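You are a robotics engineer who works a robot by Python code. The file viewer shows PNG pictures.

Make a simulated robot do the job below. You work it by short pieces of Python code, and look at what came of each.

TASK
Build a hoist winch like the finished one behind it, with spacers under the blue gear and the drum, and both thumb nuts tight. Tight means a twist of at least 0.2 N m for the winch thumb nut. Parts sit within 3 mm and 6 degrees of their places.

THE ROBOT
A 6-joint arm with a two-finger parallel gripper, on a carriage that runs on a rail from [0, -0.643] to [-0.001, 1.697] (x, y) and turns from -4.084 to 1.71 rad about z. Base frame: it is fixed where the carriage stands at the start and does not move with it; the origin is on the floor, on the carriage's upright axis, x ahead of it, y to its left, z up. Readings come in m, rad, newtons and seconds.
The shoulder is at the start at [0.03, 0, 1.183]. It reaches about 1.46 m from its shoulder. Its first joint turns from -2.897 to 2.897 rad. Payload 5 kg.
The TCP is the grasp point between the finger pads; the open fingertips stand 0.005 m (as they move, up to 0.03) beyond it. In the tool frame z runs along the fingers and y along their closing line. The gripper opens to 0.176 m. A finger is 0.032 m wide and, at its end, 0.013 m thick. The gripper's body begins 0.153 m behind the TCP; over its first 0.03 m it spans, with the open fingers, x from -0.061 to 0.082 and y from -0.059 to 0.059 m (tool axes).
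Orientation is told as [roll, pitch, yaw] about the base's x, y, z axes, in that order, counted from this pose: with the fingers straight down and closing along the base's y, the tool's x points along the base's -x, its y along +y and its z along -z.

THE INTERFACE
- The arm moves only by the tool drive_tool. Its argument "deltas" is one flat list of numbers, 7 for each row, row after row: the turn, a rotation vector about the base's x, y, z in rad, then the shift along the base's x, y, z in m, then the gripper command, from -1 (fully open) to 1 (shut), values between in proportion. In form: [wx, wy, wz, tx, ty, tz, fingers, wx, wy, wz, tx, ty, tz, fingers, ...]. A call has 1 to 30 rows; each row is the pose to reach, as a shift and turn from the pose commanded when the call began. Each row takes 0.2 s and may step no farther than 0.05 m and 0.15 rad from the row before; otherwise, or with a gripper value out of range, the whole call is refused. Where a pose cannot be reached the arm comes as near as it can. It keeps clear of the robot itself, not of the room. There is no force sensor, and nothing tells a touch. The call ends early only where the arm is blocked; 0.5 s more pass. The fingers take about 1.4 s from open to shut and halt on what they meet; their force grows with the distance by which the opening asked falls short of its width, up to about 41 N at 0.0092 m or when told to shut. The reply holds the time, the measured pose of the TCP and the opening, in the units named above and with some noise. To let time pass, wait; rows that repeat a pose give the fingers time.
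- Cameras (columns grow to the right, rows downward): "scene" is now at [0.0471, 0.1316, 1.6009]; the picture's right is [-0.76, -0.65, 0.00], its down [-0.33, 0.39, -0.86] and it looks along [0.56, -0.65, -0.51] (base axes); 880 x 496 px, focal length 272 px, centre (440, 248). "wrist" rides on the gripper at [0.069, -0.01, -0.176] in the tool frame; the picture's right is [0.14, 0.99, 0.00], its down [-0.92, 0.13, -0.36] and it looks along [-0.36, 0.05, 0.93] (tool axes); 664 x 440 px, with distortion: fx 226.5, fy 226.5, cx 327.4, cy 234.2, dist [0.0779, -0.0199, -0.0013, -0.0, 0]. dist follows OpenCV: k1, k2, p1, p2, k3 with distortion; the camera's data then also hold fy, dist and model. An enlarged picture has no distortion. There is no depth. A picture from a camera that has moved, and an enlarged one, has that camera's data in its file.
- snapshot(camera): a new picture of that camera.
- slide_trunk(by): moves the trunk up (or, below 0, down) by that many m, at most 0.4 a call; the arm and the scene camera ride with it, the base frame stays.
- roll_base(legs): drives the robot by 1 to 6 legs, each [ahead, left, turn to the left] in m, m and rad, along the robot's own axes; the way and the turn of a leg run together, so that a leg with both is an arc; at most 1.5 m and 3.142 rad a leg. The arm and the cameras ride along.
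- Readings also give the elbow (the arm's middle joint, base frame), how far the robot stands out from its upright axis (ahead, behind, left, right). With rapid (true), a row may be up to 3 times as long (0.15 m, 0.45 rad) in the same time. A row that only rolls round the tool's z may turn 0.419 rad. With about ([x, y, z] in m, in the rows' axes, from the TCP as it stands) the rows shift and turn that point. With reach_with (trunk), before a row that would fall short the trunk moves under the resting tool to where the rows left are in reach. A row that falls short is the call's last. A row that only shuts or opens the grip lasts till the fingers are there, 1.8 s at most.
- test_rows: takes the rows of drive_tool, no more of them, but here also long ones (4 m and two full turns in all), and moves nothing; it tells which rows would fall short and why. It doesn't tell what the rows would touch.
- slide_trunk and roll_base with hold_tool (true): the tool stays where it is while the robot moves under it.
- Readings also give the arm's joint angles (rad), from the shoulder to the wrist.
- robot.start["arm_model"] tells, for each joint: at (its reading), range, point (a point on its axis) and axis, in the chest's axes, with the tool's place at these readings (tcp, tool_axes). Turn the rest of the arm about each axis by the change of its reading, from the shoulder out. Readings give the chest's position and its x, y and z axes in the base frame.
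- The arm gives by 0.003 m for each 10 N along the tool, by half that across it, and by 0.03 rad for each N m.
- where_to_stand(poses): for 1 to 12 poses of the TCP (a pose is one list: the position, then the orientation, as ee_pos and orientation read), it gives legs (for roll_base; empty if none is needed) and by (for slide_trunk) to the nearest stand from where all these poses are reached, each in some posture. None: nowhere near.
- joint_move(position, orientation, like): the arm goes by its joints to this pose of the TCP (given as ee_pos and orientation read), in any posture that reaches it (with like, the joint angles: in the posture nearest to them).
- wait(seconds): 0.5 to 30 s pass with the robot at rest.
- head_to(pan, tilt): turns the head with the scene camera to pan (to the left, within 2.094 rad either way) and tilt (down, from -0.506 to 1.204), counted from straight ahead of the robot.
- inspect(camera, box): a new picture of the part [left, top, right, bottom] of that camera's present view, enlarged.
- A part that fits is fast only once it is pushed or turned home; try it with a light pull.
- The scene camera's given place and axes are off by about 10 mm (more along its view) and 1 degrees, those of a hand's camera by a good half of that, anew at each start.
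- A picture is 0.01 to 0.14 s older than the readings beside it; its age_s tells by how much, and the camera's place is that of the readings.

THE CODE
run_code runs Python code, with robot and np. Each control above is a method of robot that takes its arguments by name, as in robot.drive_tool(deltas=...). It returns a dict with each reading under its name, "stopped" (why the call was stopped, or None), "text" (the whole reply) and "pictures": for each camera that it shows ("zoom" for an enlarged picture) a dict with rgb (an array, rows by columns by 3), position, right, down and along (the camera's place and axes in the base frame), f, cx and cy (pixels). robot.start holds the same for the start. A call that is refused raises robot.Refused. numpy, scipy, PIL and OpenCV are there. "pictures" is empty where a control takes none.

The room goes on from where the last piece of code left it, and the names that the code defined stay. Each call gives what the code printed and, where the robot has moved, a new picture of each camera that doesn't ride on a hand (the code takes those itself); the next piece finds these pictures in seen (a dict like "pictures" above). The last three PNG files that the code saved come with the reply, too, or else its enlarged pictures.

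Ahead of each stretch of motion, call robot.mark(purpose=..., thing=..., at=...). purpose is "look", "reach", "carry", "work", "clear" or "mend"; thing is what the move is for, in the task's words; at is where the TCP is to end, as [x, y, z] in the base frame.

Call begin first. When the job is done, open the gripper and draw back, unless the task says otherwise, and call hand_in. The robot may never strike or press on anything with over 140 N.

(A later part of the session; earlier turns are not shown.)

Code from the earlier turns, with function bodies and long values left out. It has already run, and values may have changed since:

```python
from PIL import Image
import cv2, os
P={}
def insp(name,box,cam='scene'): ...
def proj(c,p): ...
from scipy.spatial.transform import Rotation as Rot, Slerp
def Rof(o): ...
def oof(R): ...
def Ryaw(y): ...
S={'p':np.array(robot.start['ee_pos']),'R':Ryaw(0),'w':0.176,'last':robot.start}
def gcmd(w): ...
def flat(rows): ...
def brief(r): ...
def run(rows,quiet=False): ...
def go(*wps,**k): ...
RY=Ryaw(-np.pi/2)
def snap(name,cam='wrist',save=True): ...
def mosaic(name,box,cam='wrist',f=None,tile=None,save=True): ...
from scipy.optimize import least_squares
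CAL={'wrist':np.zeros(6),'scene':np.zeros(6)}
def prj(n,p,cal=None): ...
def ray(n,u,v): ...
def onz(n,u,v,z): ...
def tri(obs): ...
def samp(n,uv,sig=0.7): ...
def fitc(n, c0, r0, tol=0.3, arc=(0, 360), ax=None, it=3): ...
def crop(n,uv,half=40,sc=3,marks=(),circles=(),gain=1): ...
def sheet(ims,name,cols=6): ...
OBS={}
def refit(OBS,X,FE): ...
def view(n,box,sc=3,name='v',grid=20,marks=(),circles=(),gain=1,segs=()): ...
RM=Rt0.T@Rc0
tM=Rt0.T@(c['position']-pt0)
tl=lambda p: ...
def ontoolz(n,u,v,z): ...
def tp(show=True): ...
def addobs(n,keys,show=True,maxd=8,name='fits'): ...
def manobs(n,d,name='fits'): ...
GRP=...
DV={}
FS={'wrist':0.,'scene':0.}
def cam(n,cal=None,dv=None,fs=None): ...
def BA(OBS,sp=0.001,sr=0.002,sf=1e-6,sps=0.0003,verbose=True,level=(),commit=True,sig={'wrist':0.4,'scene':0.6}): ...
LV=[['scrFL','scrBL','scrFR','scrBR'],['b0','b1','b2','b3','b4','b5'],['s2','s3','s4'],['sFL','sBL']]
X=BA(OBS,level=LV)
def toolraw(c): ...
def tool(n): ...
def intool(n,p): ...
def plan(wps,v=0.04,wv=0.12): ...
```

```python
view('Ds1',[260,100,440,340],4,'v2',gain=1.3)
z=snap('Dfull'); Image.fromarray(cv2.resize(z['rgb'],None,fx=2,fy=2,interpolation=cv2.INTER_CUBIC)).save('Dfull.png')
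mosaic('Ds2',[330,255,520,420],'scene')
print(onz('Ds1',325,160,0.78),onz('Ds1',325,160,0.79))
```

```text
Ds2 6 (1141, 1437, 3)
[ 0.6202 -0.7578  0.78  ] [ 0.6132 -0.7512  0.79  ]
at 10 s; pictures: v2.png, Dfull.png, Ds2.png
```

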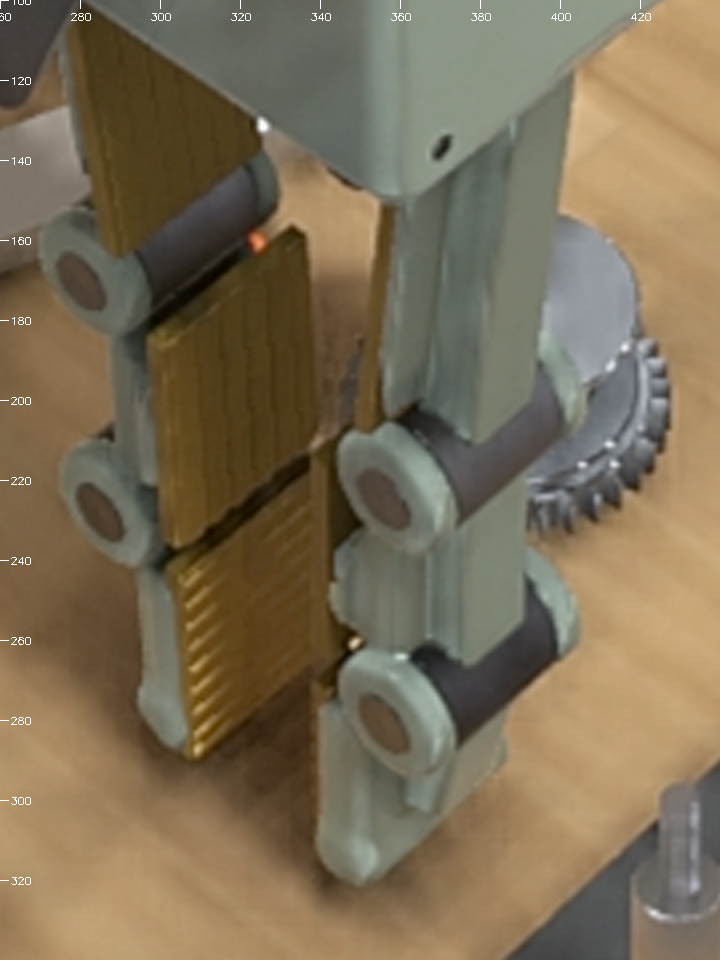

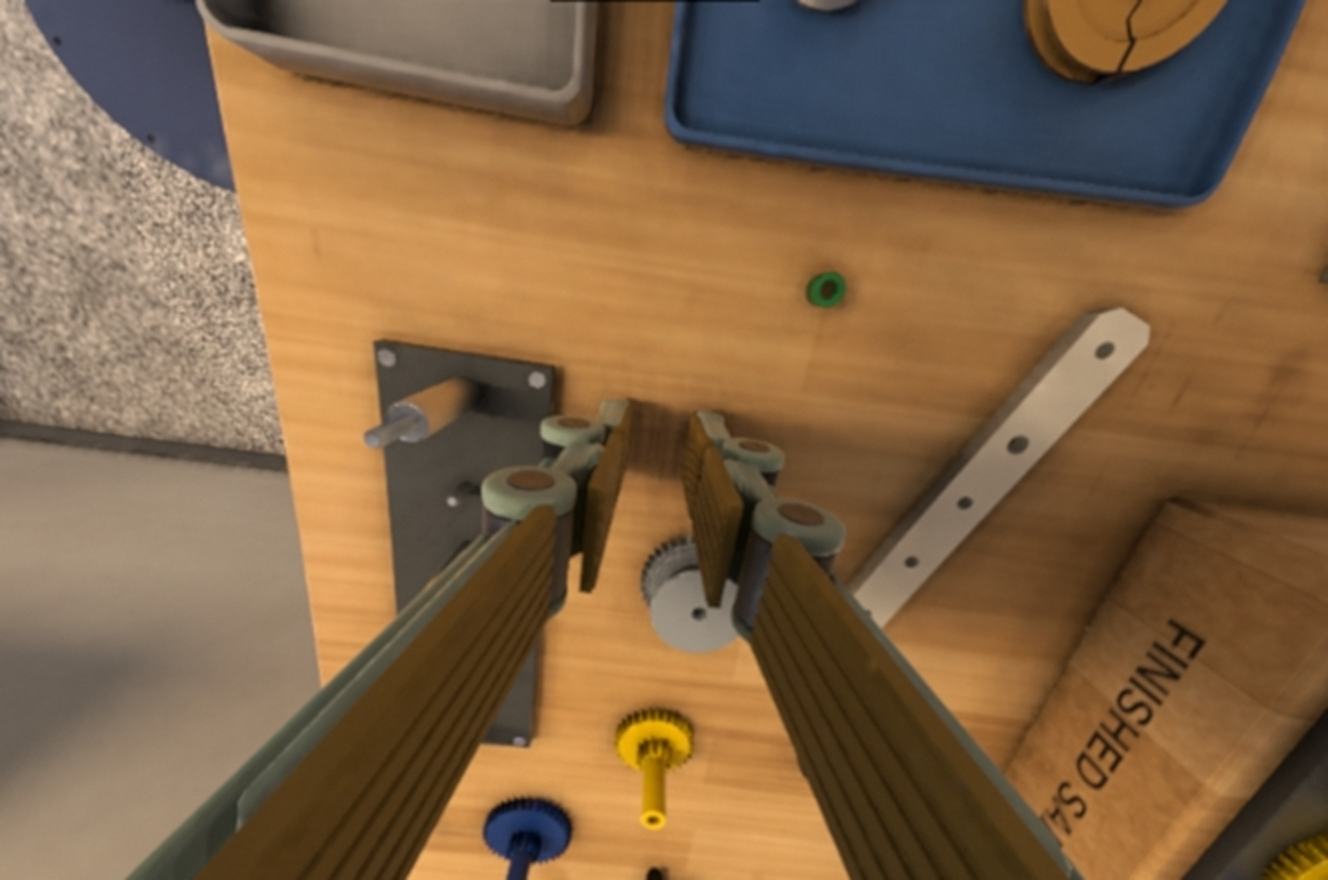

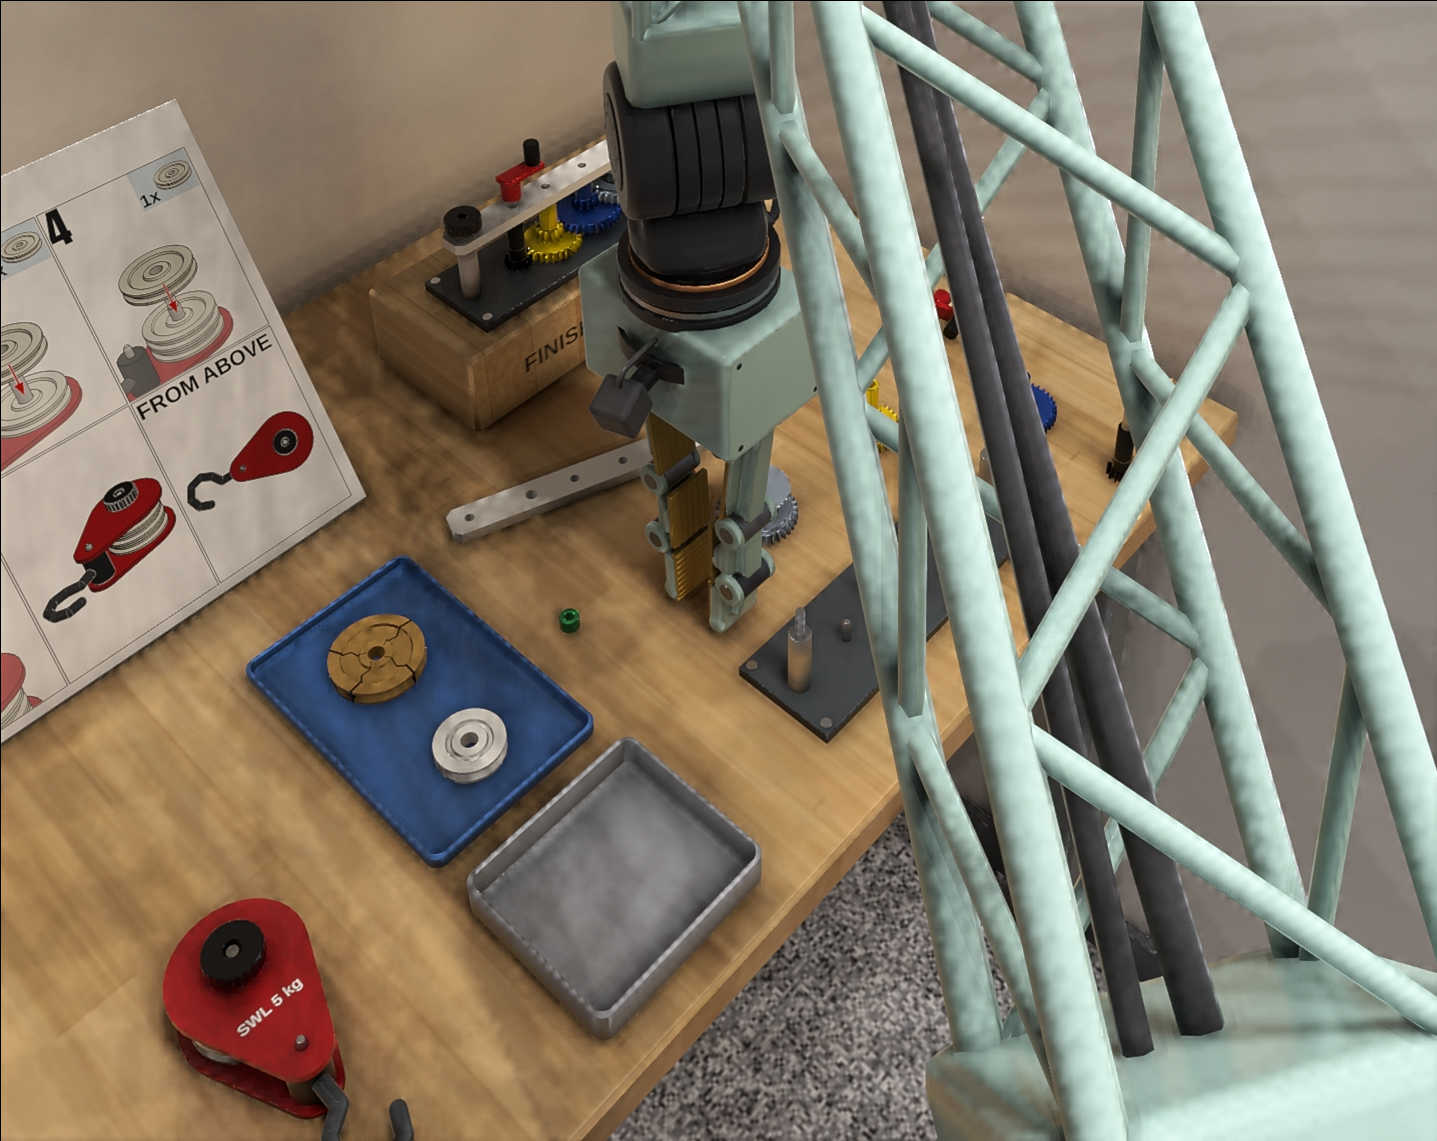

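```python
def findor(n):
    im=P[n]['rgb'].astype(float); m=((im[...,0]>70)&(im[...,1]<0.42*im[...,0])&(im[...,1]>0.17*im[...,0])&(im[...,2]<0.2*im[...,0])).astype(np.uint8)
    k,l,st,ce=cv2.connectedComponentsWithStats(m); return [(int(st[i,4]),ce[i].round(0),onz(n,*ce[i],0.78)) for i in range(1,k) if st[i,4]>6]
print(findor('C1'),findor('Cs1'))
mosaic('Dall',[0,0,664,440],f=600,tile=(200,132)); print(findor('Dall'))
mosaic('Ds3',[330,255,620,496],'scene',f=1200); print(findor('Ds3'))
```

```text
[(3224, array([771., 582.]), array([ 0.5376, -0.6872,  0.78  ]))] [(189, array([142.,   9.]), array([ 0.9901, -0.9011,  0.78  ])), (23, array([164.,   7.]), array([ 0.978 , -0.9153,  0.78  ])), (140, array([142.,  27.]), array([ 0.97  , -0.8839,  0.78  ])), (503, array([337., 434.]), array([ 0.5379, -0.6855,  0.78  ]))]
Dall 16 (1108, 1666, 3)
[]
Ds3 12 (1114, 1509, 3)
[(80, array([382., 115.]), array([ 0.9896, -0.9051,  0.78  ])), (19, array([371., 121.]), array([ 0.9913, -0.8899,  0.78  ])), (37, array([375., 130.]), array([ 0.9735, -0.8815,  0.78  ])), (21, array([384., 131.]), array([ 0.9638, -0.8862,  0.78  ])), (19, array([699., 207.]), array([ 0.6101, -1.0223,  0.78  ])), (7, array([702., 215.]), array([ 0.5992, -1.0141,  0.78  ])), (58, array([704., 220.]), array([ 0.5926, -1.0086,  0.78  ])), (8, array([210., 307.]), array([ 0.8683, -0.5932,  0.78  ])), (10, array([192., 343.]), array([ 0.8409, -0.5561,  0.78  ])), (8, array([106., 346.]), array([ 0.8971, -0.501 ,  0.78  ])), (50, array([100., 375.]), array([ 0.8687, -0.4798,  0.78  ])), (37, array([115., 391.]), array([ 0.8423, -0.4793,  0.78  ])), (12, array([ 81., 391.]), array([ 0.8637, -0.4592,  0.78  ])), (15, array([ 76., 399.]), array([ 0.8588, -0.4514,  0.78  ])), (12, array([ 65., 403.]), array([ 0.862 , -0.4433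,  0.78  ])), (19, array([101., 405.]), array([ 0.8368, -0.463 ,  0.78  ])), (7, array([ 57., 406.]), array([ 0.8645, -0.437 ,  0.78  ])), (19, array([ 87., 417.]), array([ 0.8338, -0.4484,  0.78  ])), (10, array([ 77., 425.]), array([ 0.8322, -0.438 ,  0.78  ])), (13, array([134., 690.]), array([ 0.5882, -0.3495,  0.78  ])), (9, array([228., 697.]), array([ 0.5354, -0.3898,  0.78  ])), (417, array([194., 724.]), array([ 0.5369, -0.3642,  0.78  ])), (26, array([143., 706.]), array([ 0.5739, -0.3477,  0.78  ])), (20, array([145., 721.]), array([ 0.5637, -0.343 ,  0.78  ])), (7, array([151., 729.]), array([ 0.5556, -0.343 ,  0.78  ])), (91, array([155., 738.]), array([ 0.5481, -0.3416,  0.78  ])), (19, array([167., 745.]), array([ 0.5385, -0.3443,  0.78  ])), (9, array([182., 746.]), array([ 0.5304, -0.3505,  0.78  ])), (9, array([242., 752.]), array([ 0.4967, -0.3751,  0.78  ])), (52, array([248., 779.]), array([ 0.4797, -0.3676,  0.78  ])), (10, array([224., 776.]), array([ 0.4932, -0.3583,  0.78  ])), (21, array([234., 779.]), array([ 0.4864, -0.3618,  0.78  ])), (52, array([231., 790.]), array([ 0.482 , -0.3561,  0.78  ])), (15, array([252., 792.]), array([ 0.4707, -0.3646,  0.78  ])), (12, array([205., 814.]), array([ 0.4819, -0.3372,  0.78  ])), (13, array([212., 816.]), array([ 0.4778, -0.3397,  0.78  ])), (7, array([230., 821.]), array([ 0.4663, -0.3453,  0.78  ]))]
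at 10 s; pictures: Dall.png, Ds3.png
```

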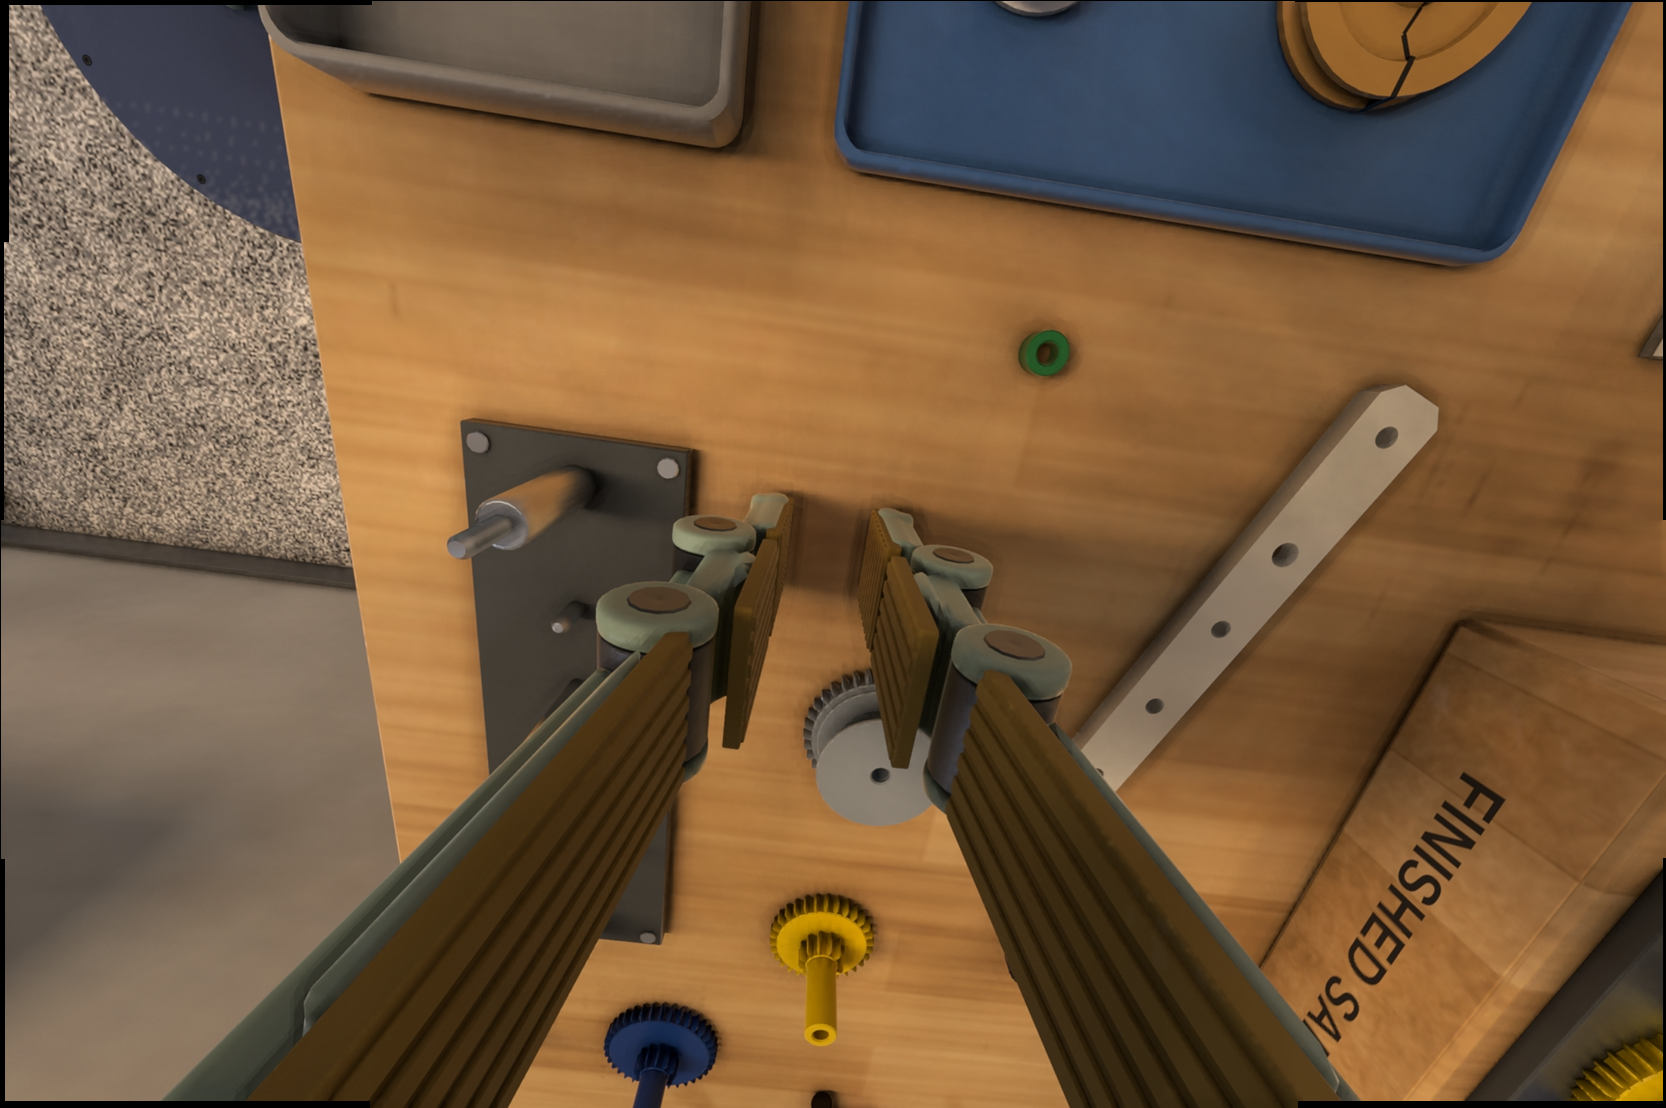

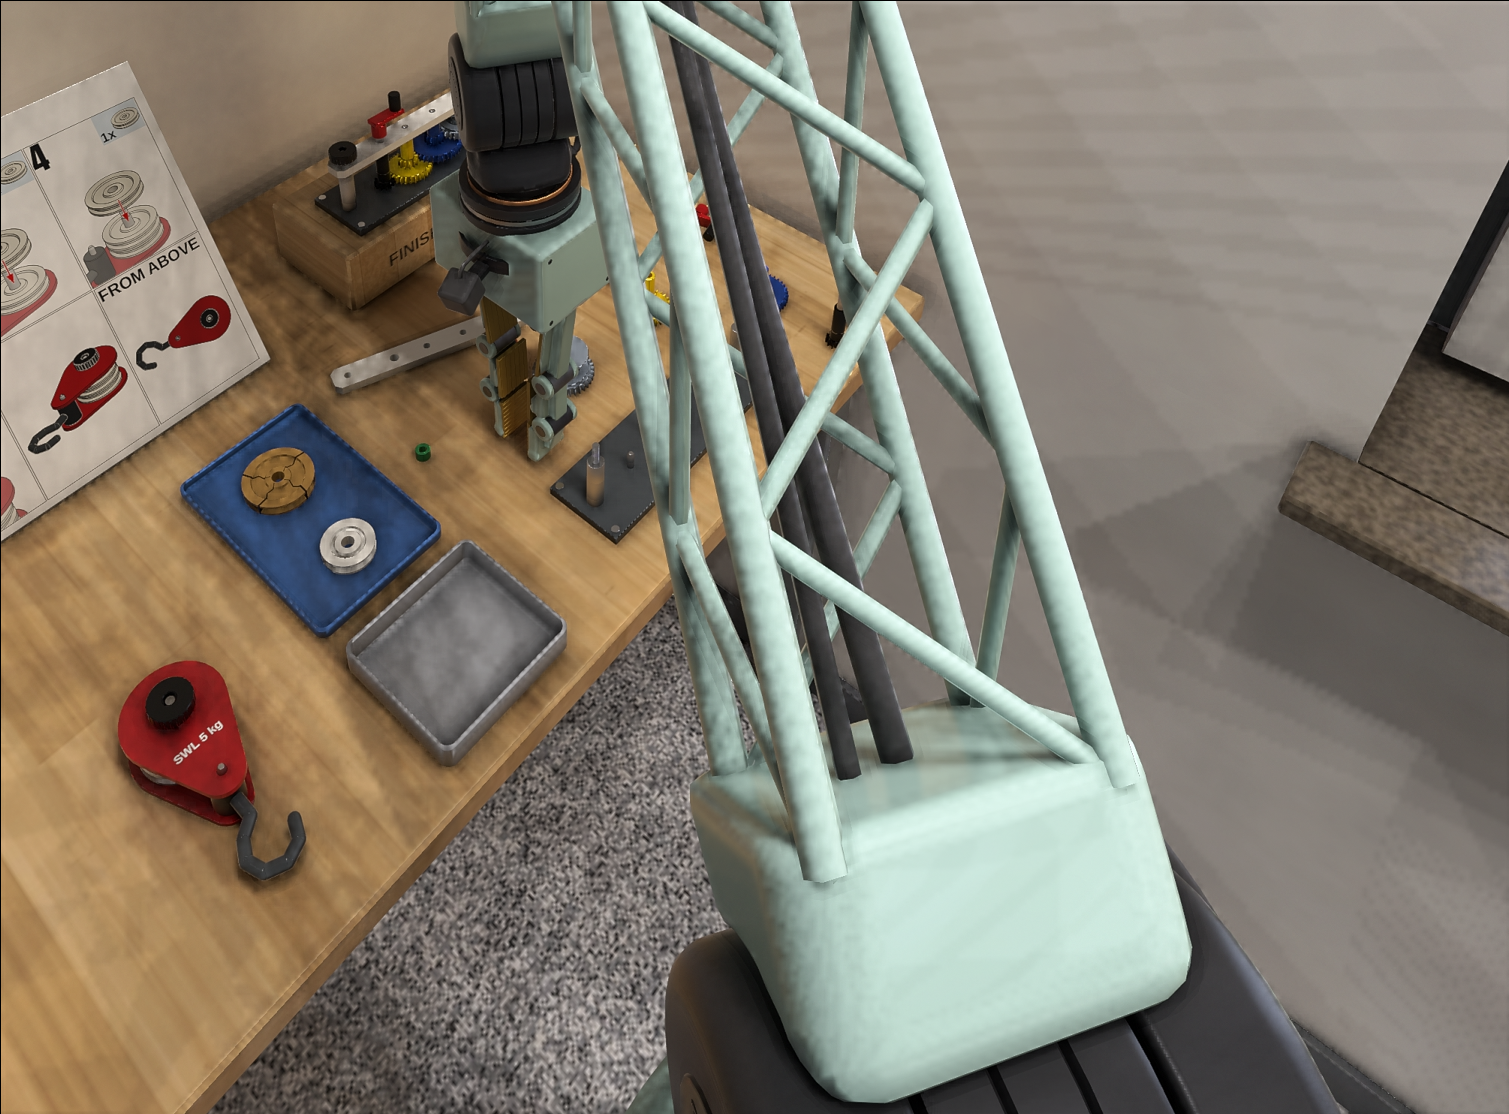

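```python
GRP['Ds1']='Bs'
manobs('D1',{'scrFL':(51,435),'scrBL':(448,489),'gr':(1238,248),'drum':(889,1129),'b2':(1600,825),'b3':(1461,985)})
OBS['stub'].append(('D1',218,821))
X=BA(OBS,level=LV,verbose=False); print('tool D1',tool('D1')[0],oof(tool('D1')[1]),'cmd',S['p'],[(k,[round(float(np.linalg.norm(prj(n,X[k])-[u,v])),1) for n,u,v in OBS[k]]) for k in ('drum','b2','b3','gr','stub')])
robot.mark(purpose='mend',thing='orange spacer',at=[0.55,-0.68,0.92])
go(([0.5353,-0.6853,0.82],RY,None,0.012),([0.55,-0.68,0.92],RY,0.05,0.035)); tp()
mosaic('Eall',[130,60,560,420],f=700,tile=(170,113)); print(findor('Eall'))
mosaic('Es1',[360,270,510,380],'scene');
```

```text
wrist [-2.9276 -9.5202  0.6581  0.3652  7.2736  3.4738] sd [1.5737 2.0531 2.4039 1.1845 2.3587 4.93  ]
scene [-10.4893  -5.9806 -13.5732  -3.4292   0.8042 -20.6287] f [-0. -0.] [0. 0.] rms 0.397775861204469 cost 18.879156088451573
   A [-0.2492 -0.5528 -0.3335  0.0924  0.1098  0.1546]
   As [-0.0292  0.0051 -0.0071 -0.0153 -0.04    0.0165]
   B [-0.6221 -1.0689  0.6145  0.4612 -0.4801  0.616 ]
   Bs [ 0.03   -0.0011  0.0107  0.0125  0.0455 -0.0134]
   C [ 0.2543  1.1146  0.3291 -0.5072  0.5698 -0.8825]
   D1 [ 0.7632  0.0022 -0.7688 -0.0181 -0.2533  0.0294]
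tool D1 [ 0.5354 -0.6867  0.7971] [-0.0016 -0.0006 -1.5697] cmd [ 0.5353 -0.6853  0.797 ] [('drum', [0.5, 0.2, 0.7, 0.1, 0.1, 0.3]), ('b2', [0.1, 0.2, 0.1, 0.2, 0.0, 0.1]), ('b3', [0.2, 0.1, 0.0, 0.3, 0.2, 0.2]), ('gr', [0.2, 0.3, 0.2, 0.4, 0.0, 0.1]), ('stub', [0.6, 0.9, 0.3, 0.1])]
t 11.9 pos [0.5512, -0.6803, 0.9196] ori [0.002, -0.005, -1.569] w 0.0499 q [0.56, 0.627, 0.0, 2.18, -0.007, 0.332, 1.016] trunk [-0.15, 0.2] stop None
  err mm [ 1.2 -0.3 -0.4] mrad [-4.9982 -2.0045  1.8013]
tool [ 0.5513 -0.6807  0.9202] [-0.0001 -0.0032 -1.5691] vs cmd mm [ 1.3196 -0.6668  0.23  ] mrad [-3.1987  0.0482  1.686 ]
Eall 12 (1146, 1363, 3)
[(18, array([1354.,  233.]), array([ 0.8294, -0.5614,  0.78  ])), (117, array([1356.,  871.]), array([ 1.0021, -0.8796,  0.78  ])), (298, array([647., 958.]), array([ 0.6027, -1.0097,  0.78  ])), (26, array([610., 962.]), array([ 0.5803, -1.0163,  0.78  ])), (8, array([1352.,  965.]), array([ 1.0386, -0.9513,  0.78  ]))]
Es1 4 (818, 1319, 3)
at 12 s; pictures: scene, fits.png, Eall.png, Es1.png
```

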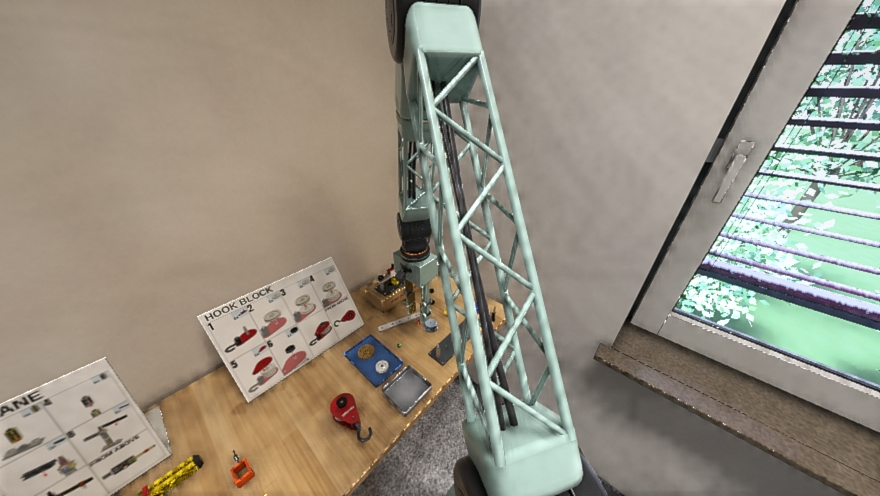

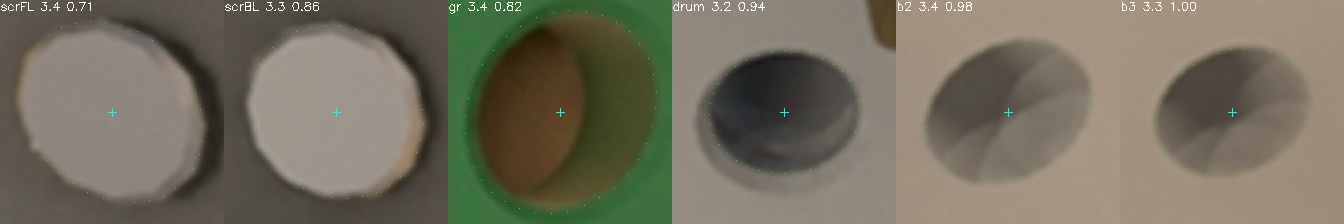

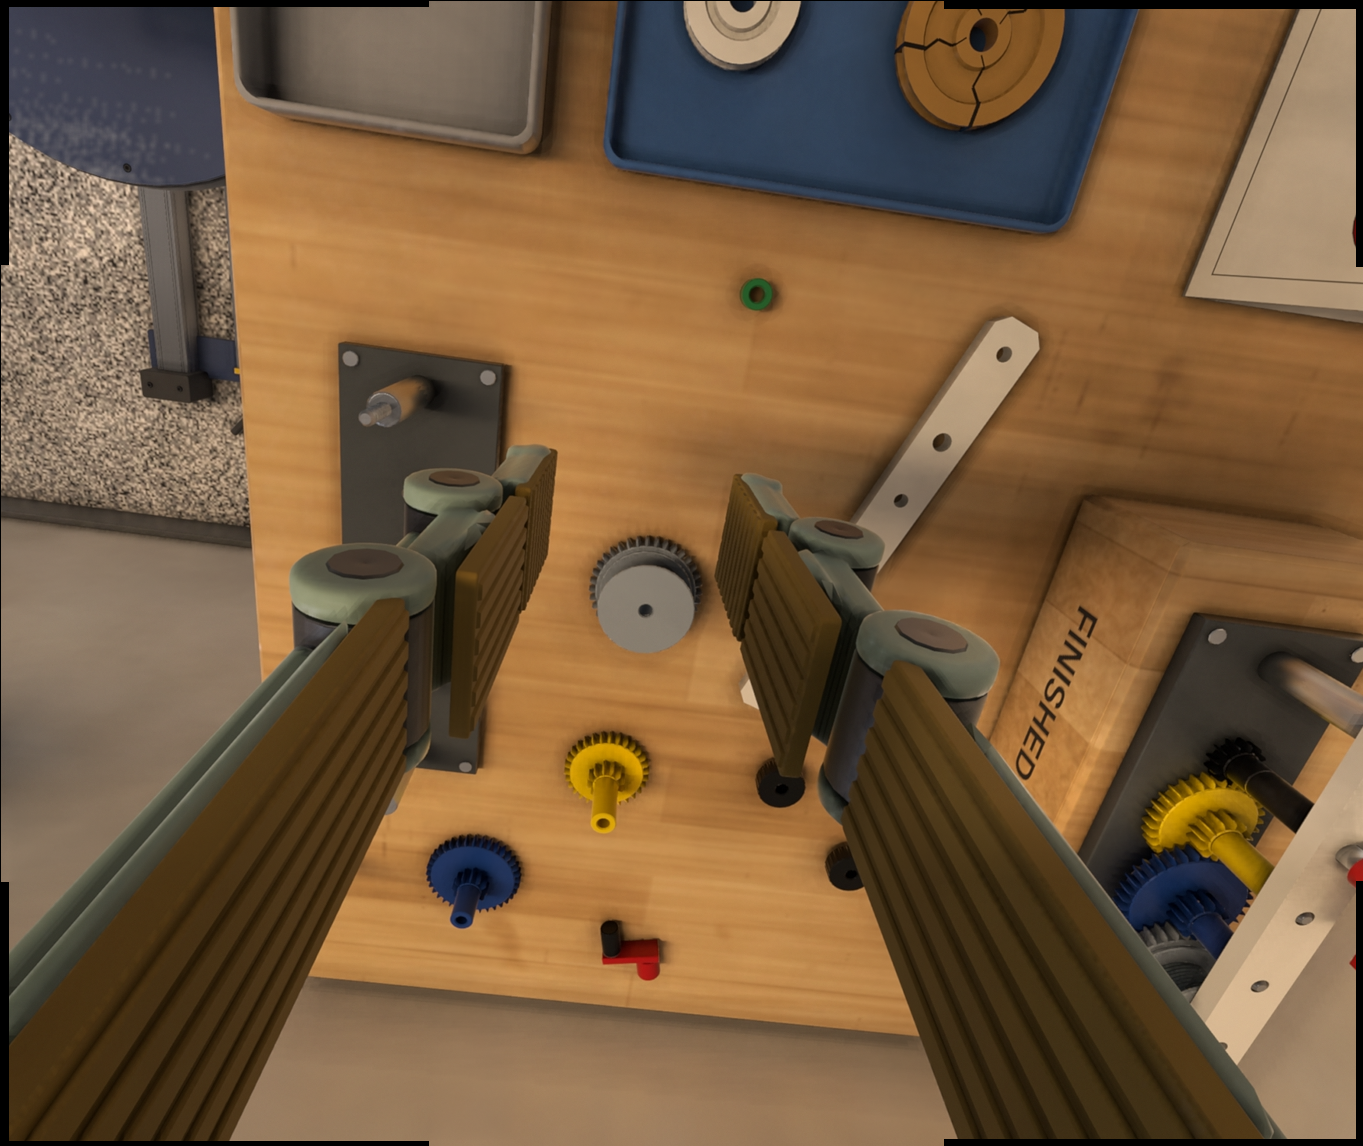

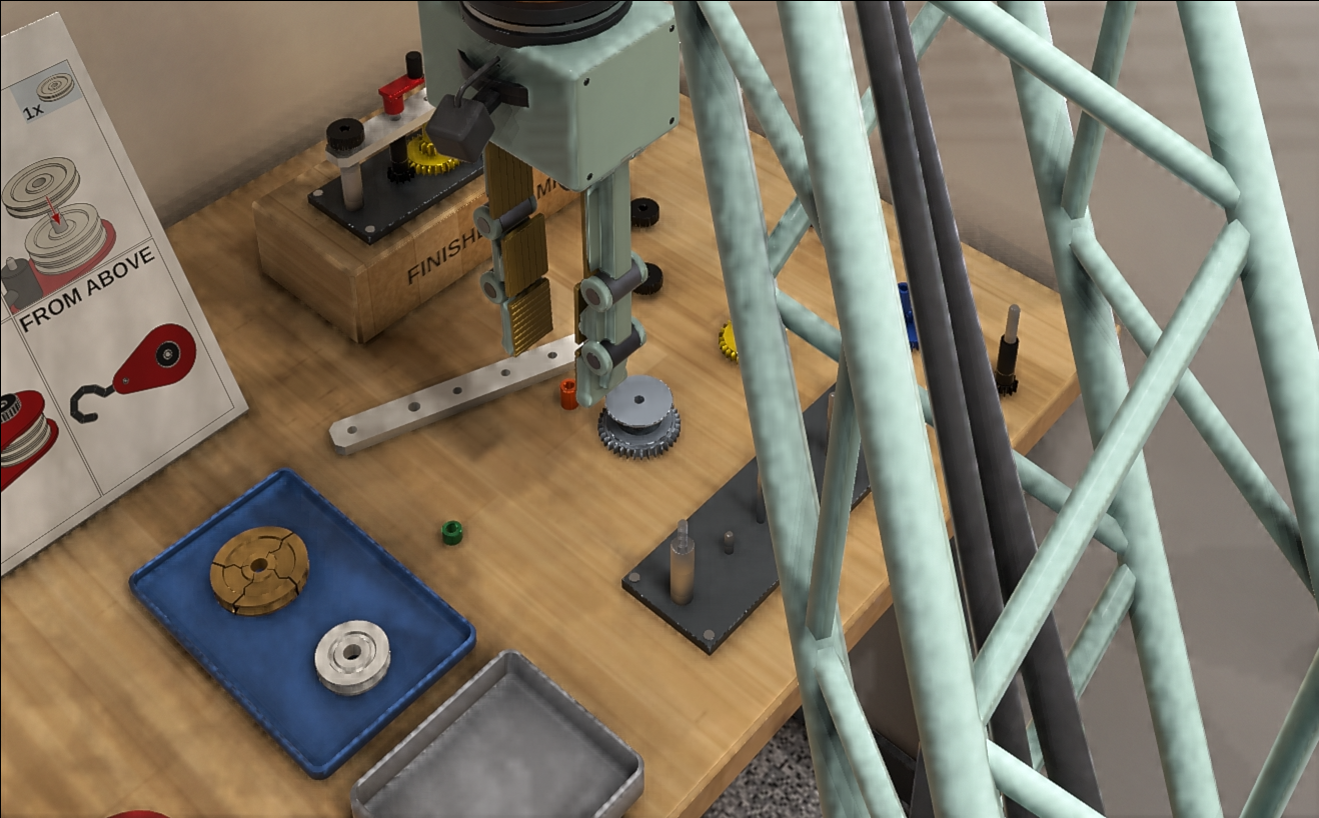

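```python
GRP['Es1']='Bs'
c,rr,q=fitc('Es1',onz('Es1',569,385,0.790),0.0033); print(c,rr,q, onz('Es1',569,385,0.79))
del OBS['or']
Ro=Ryaw(-0.12); tgt=np.r_[c[:2],0]
robot.mark(purpose='mend',thing='orange spacer',at=[float(c[0]),float(c[1]),0.795])
go((tgt+[0,0,0.845],Ro,0.028,0.03),wv=0.145); tp()
mosaic('F1',[200,110,480,345]); mosaic('Fs1',[400,290,480,360],'scene');
```

```text
[ 0.6166 -0.7459  0.79  ] 0.003370022952947932 0.45 [ 0.6162 -0.7457  0.79  ]
t 14.5 pos [0.6172, -0.7468, 0.8463] ori [0.002, 0.004, -0.117] w 0.0274 q [0.59, 0.801, 0.0, 1.974, -0.002, 0.37, -0.473] trunk [-0.15, 0.2] stop None
  err mm [ 0.6295 -0.9484  1.3   ] mrad [2.4589 3.7355 2.996 ]
tool [ 0.6181 -0.7465  0.8463] [ 0.0001  0.0031 -0.1156] vs cmd mm [ 1.5337 -0.6104  1.2966] mrad [0.501  3.0408 4.3747]
F1 12 (1387, 1666, 3)
Fs1 1 (495, 879, 3)
at 14 s; pictures: scene, F1.png, Fs1.png
```

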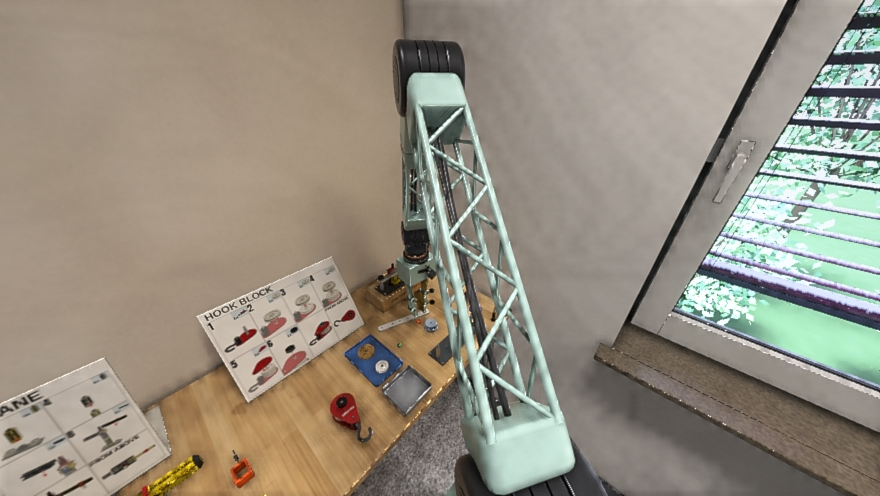

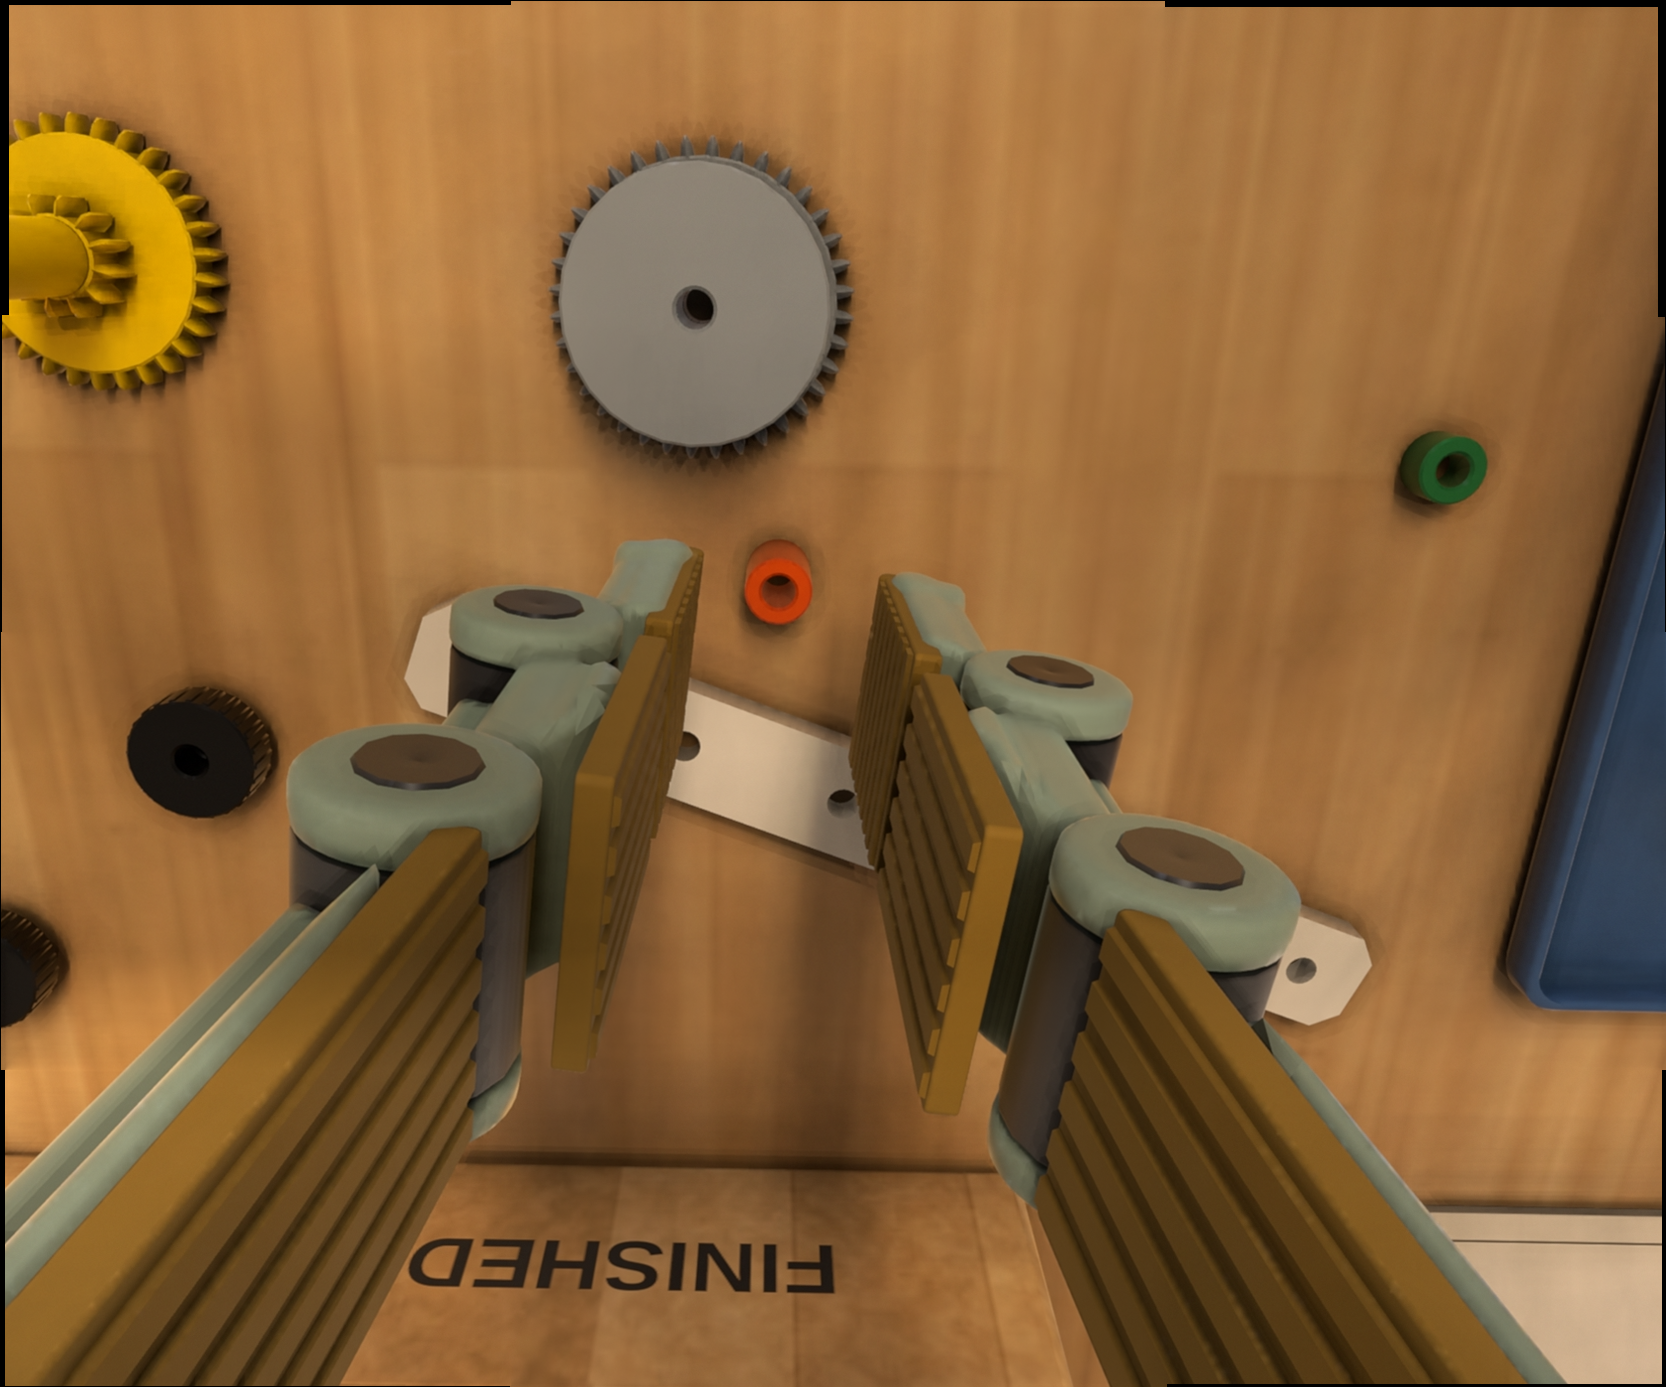

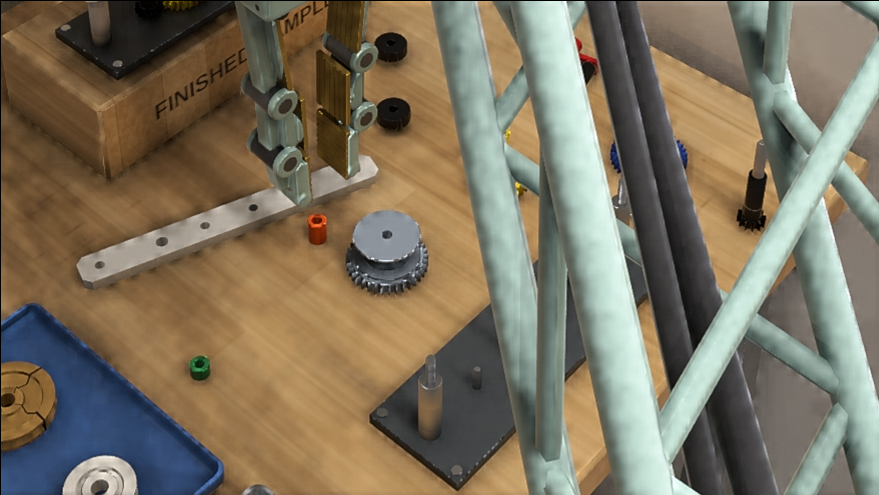

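```python
GRP['Fs1']='Bs'
manobs('F1',{'gr':(1453,468),'drum':(695,307),'b0':(1301,970),'b3':(842,803),'b4':(685,746)})
c,rr,q=fitc('F1',onz('F1',778,591,0.79),0.0033); OBS['or2']=[('F1',*prj('F1',c)),('Es1',569,385),('Fs1',317.5,220.5)]
OBS['nut1']=[('F1',191,759.5),('Eall',781,789),('sb',245,119),('Fs1',393,107.5)]; 
manobs('Eall',{'scrFL':(350,358),'scrBL':(488,377),'scrBR':(465,767),'gr':(757,294),'drum':(645,610),'b0':(1004,354),'b1':(941,442),'b2':(900,500),'yel':(603,823),'blue':(461,920),'s2':(1304,918),'s3':(1259,986),'sFL':(1217,636)},'fits2')
X=BA(OBS,level=LV,verbose=False)
print('tool',tool('F1')[0],oof(tool('F1')[1]),'cmd',S['p'],'orange',X['or2'],intool('F1',X['or2']),X['nut1'])
print(fitc('F1',X['or2'],0.0065))
print([ontoolz('F1',u,v,0.0175) for u,v in [(879,578),(849,760),(703,552)]])
```

```text
wrist [-3.3046 -7.9977  0.4944  0.2016  6.5803  3.3264] sd [1.4139 1.5069 1.9729 0.7659 2.0452 4.8785]
scene [-11.0835  -6.3697 -13.4424  -3.6688   0.4507 -21.4449] f [-0. -0.] [0. 0.] rms 0.402555325911336 cost 25.31175784158036
   A [-0.6159 -0.6498 -0.3156  0.4533  0.0481  0.0686]
   As [-0.0135 -0.0123  0.0024 -0.0146  0.008   0.0179]
   B [-0.0443 -0.2381  0.5015  0.8129 -0.7525  0.4077]
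   Bs [ 0.0144  0.0163  0.0013  0.0117 -0.0025 -0.0146]
   C [ 0.6264  1.3042  0.3634 -0.2621  0.4108 -1.2169]
   D1 [ 1.1374  0.3928 -0.765   0.3432 -0.406  -0.3532]
   Eall [-2.2788 -1.9178 -1.0848 -0.9649  0.536   0.9232]
   F1 [ 0.123   0.7927  1.1772 -0.3795  0.0727  0.0442]
tool [ 0.6176 -0.7463  0.8463] [ 0.0002  0.0039 -0.1144] cmd [ 0.6166 -0.7459  0.845 ] orange [ 0.6173 -0.7458  0.7887] [ 0.1123  0.4653 57.6127] [ 0.6561 -0.8652  0.7862]
(array([ 0.6173, -0.7458,  0.7887]), np.float64(0.006448656408033193), 0.9416666666666667)
[array([15.0418, 14.5241, 17.5   ]), array([-16.47  ,  14.7468,  17.5   ]), array([ 15.4048, -13.5846,  17.5   ])]
at 14 s; pictures: fits.png, fits2.png
```

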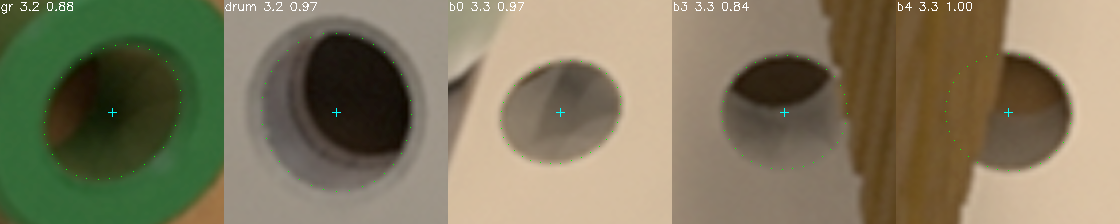

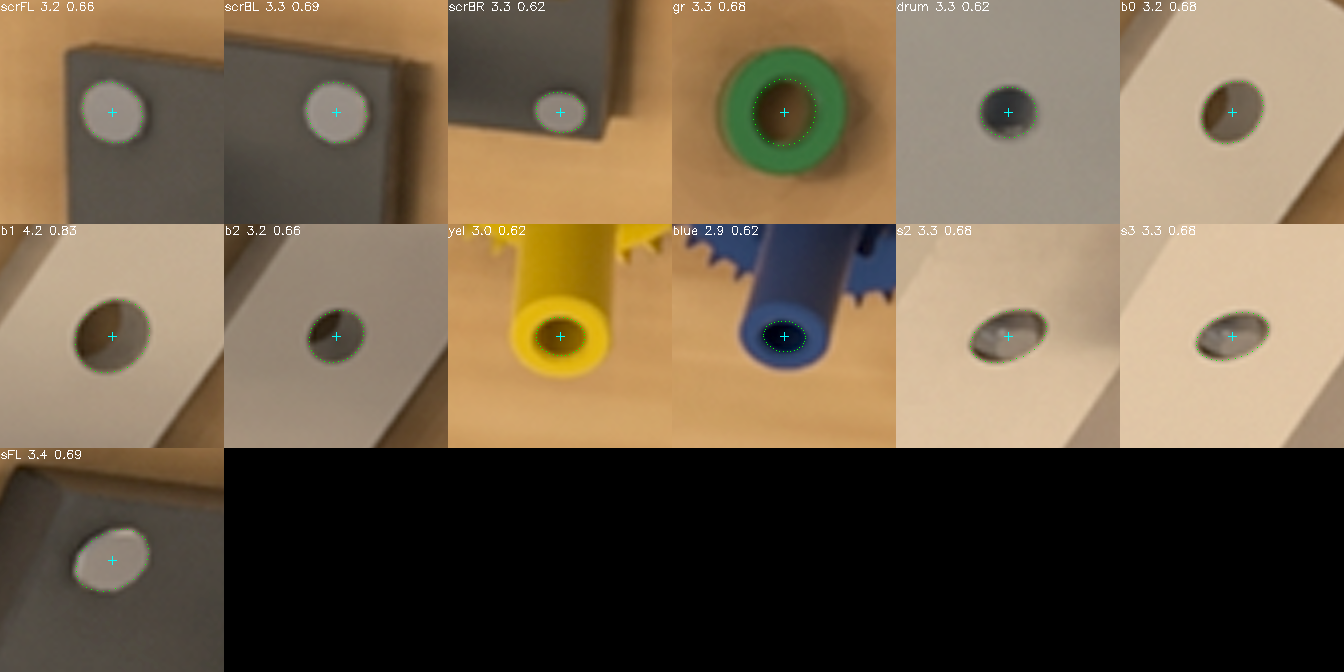

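```python
go(([0.616,-0.7459,0.815],Ro,None,0.015),([0.616,-0.7459,0.7945],Ro,None,0.007)); tp()
BOX=[280,175,400,255]
def wz(name,box=BOX,save=True):
    z=robot.inspect(camera='wrist',box=box)['pictures']['zoom']; z['cam']='wrist'; z['cmd']=(S['p'].copy(),S['R'].copy()); P[name]=z
    if save: Image.fromarray(z['rgb']).save(name+'.png')
    return z
wz('G0'); f=findor('G0'); print(f)
if f and f[0][0]>1500:
    def grip(w,n=1):
        r=run([(S['p'],S['R'],w)]*n); return r
    grip(0.009); wz('G1')
```

```text
t 16.2 pos [0.616, -0.7454, 0.7957] ori [-0.001, 0.001, -0.119] w 0.0274 q [0.59, 0.874, 0.0, 1.974, -0.005, 0.295, -0.464] trunk [-0.15, 0.2] stop None
  err mm [0.  0.5 1.2] mrad [-0.8737  1.1121  1.0005]
tool [ 0.6175 -0.7456  0.7944] [-0.0015  0.0008 -0.1192] vs cmd mm [ 1.4803  0.2651 -0.059 ] mrad [-1.3542  0.938   0.8493]
[(69, array([271., 206.]), array([ 0.6092, -0.7453,  0.78  ])), (4441, array([268., 271.]), array([ 0.6201, -0.7457,  0.78  ]))]
at 16 s; pictures: scene, G0.png
```

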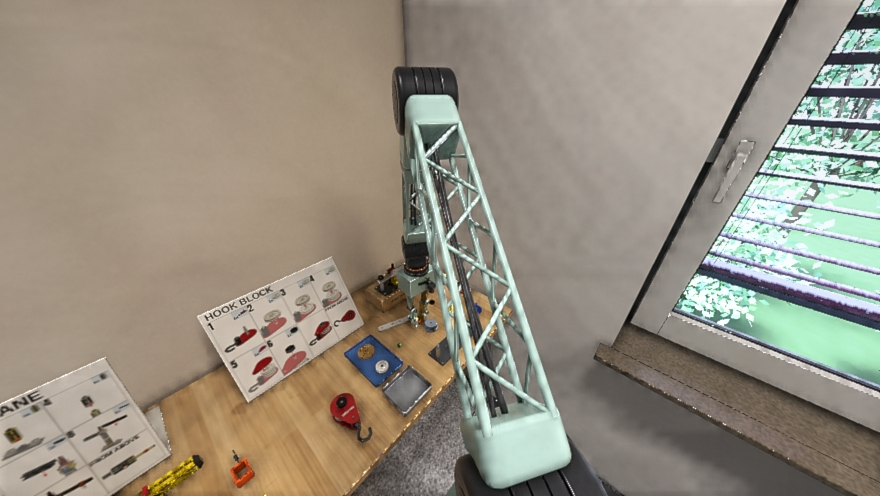

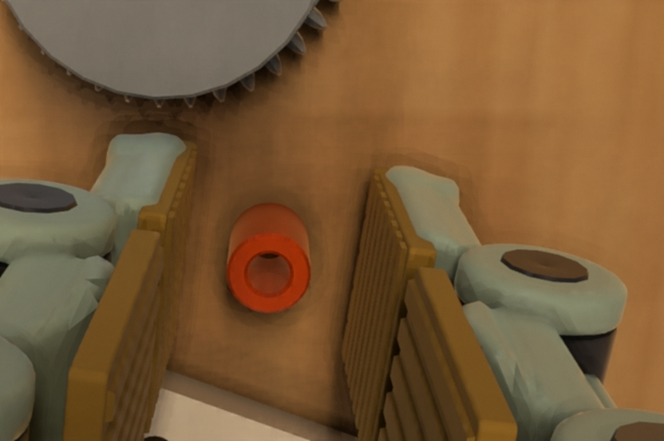

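```python
def grip(w,n=1): return run([(S['p'],S['R'],w)]*n)
grip(0.009); wz('G1'); tp()
for n in ('G0','G1'):
    u,v=(268,273)
    c,rr,q=fitc(n,onz(n,u,v,0.789),0.0065,tol=0.15); print(n,intool(n,c),rr,q)
```

```text
t 17.1 pos [0.616, -0.7453, 0.7957] ori [-0.001, 0.001, -0.119] w 0.0127 q [0.59, 0.874, 0.0, 1.974, -0.005, 0.295, -0.466] trunk [-0.15, 0.2] stop None
  err mm [0.  0.6 1.2] mrad [-0.8737  1.1121  1.0005]
tool [ 0.6174 -0.7455  0.7945] [-0.0015  0.0006 -0.1192] vs cmd mm [ 1.4083  0.3564 -0.0479] mrad [-1.403   0.7791  0.8484]
G0 [ 0.2396 -0.0525  5.4413] 0.006402799220549176 0.925
G1 [-0.313   0.5534  5.4511] 0.006479200097844358 0.8833333333333333
at 17 s; pictures: scene, G1.png
```

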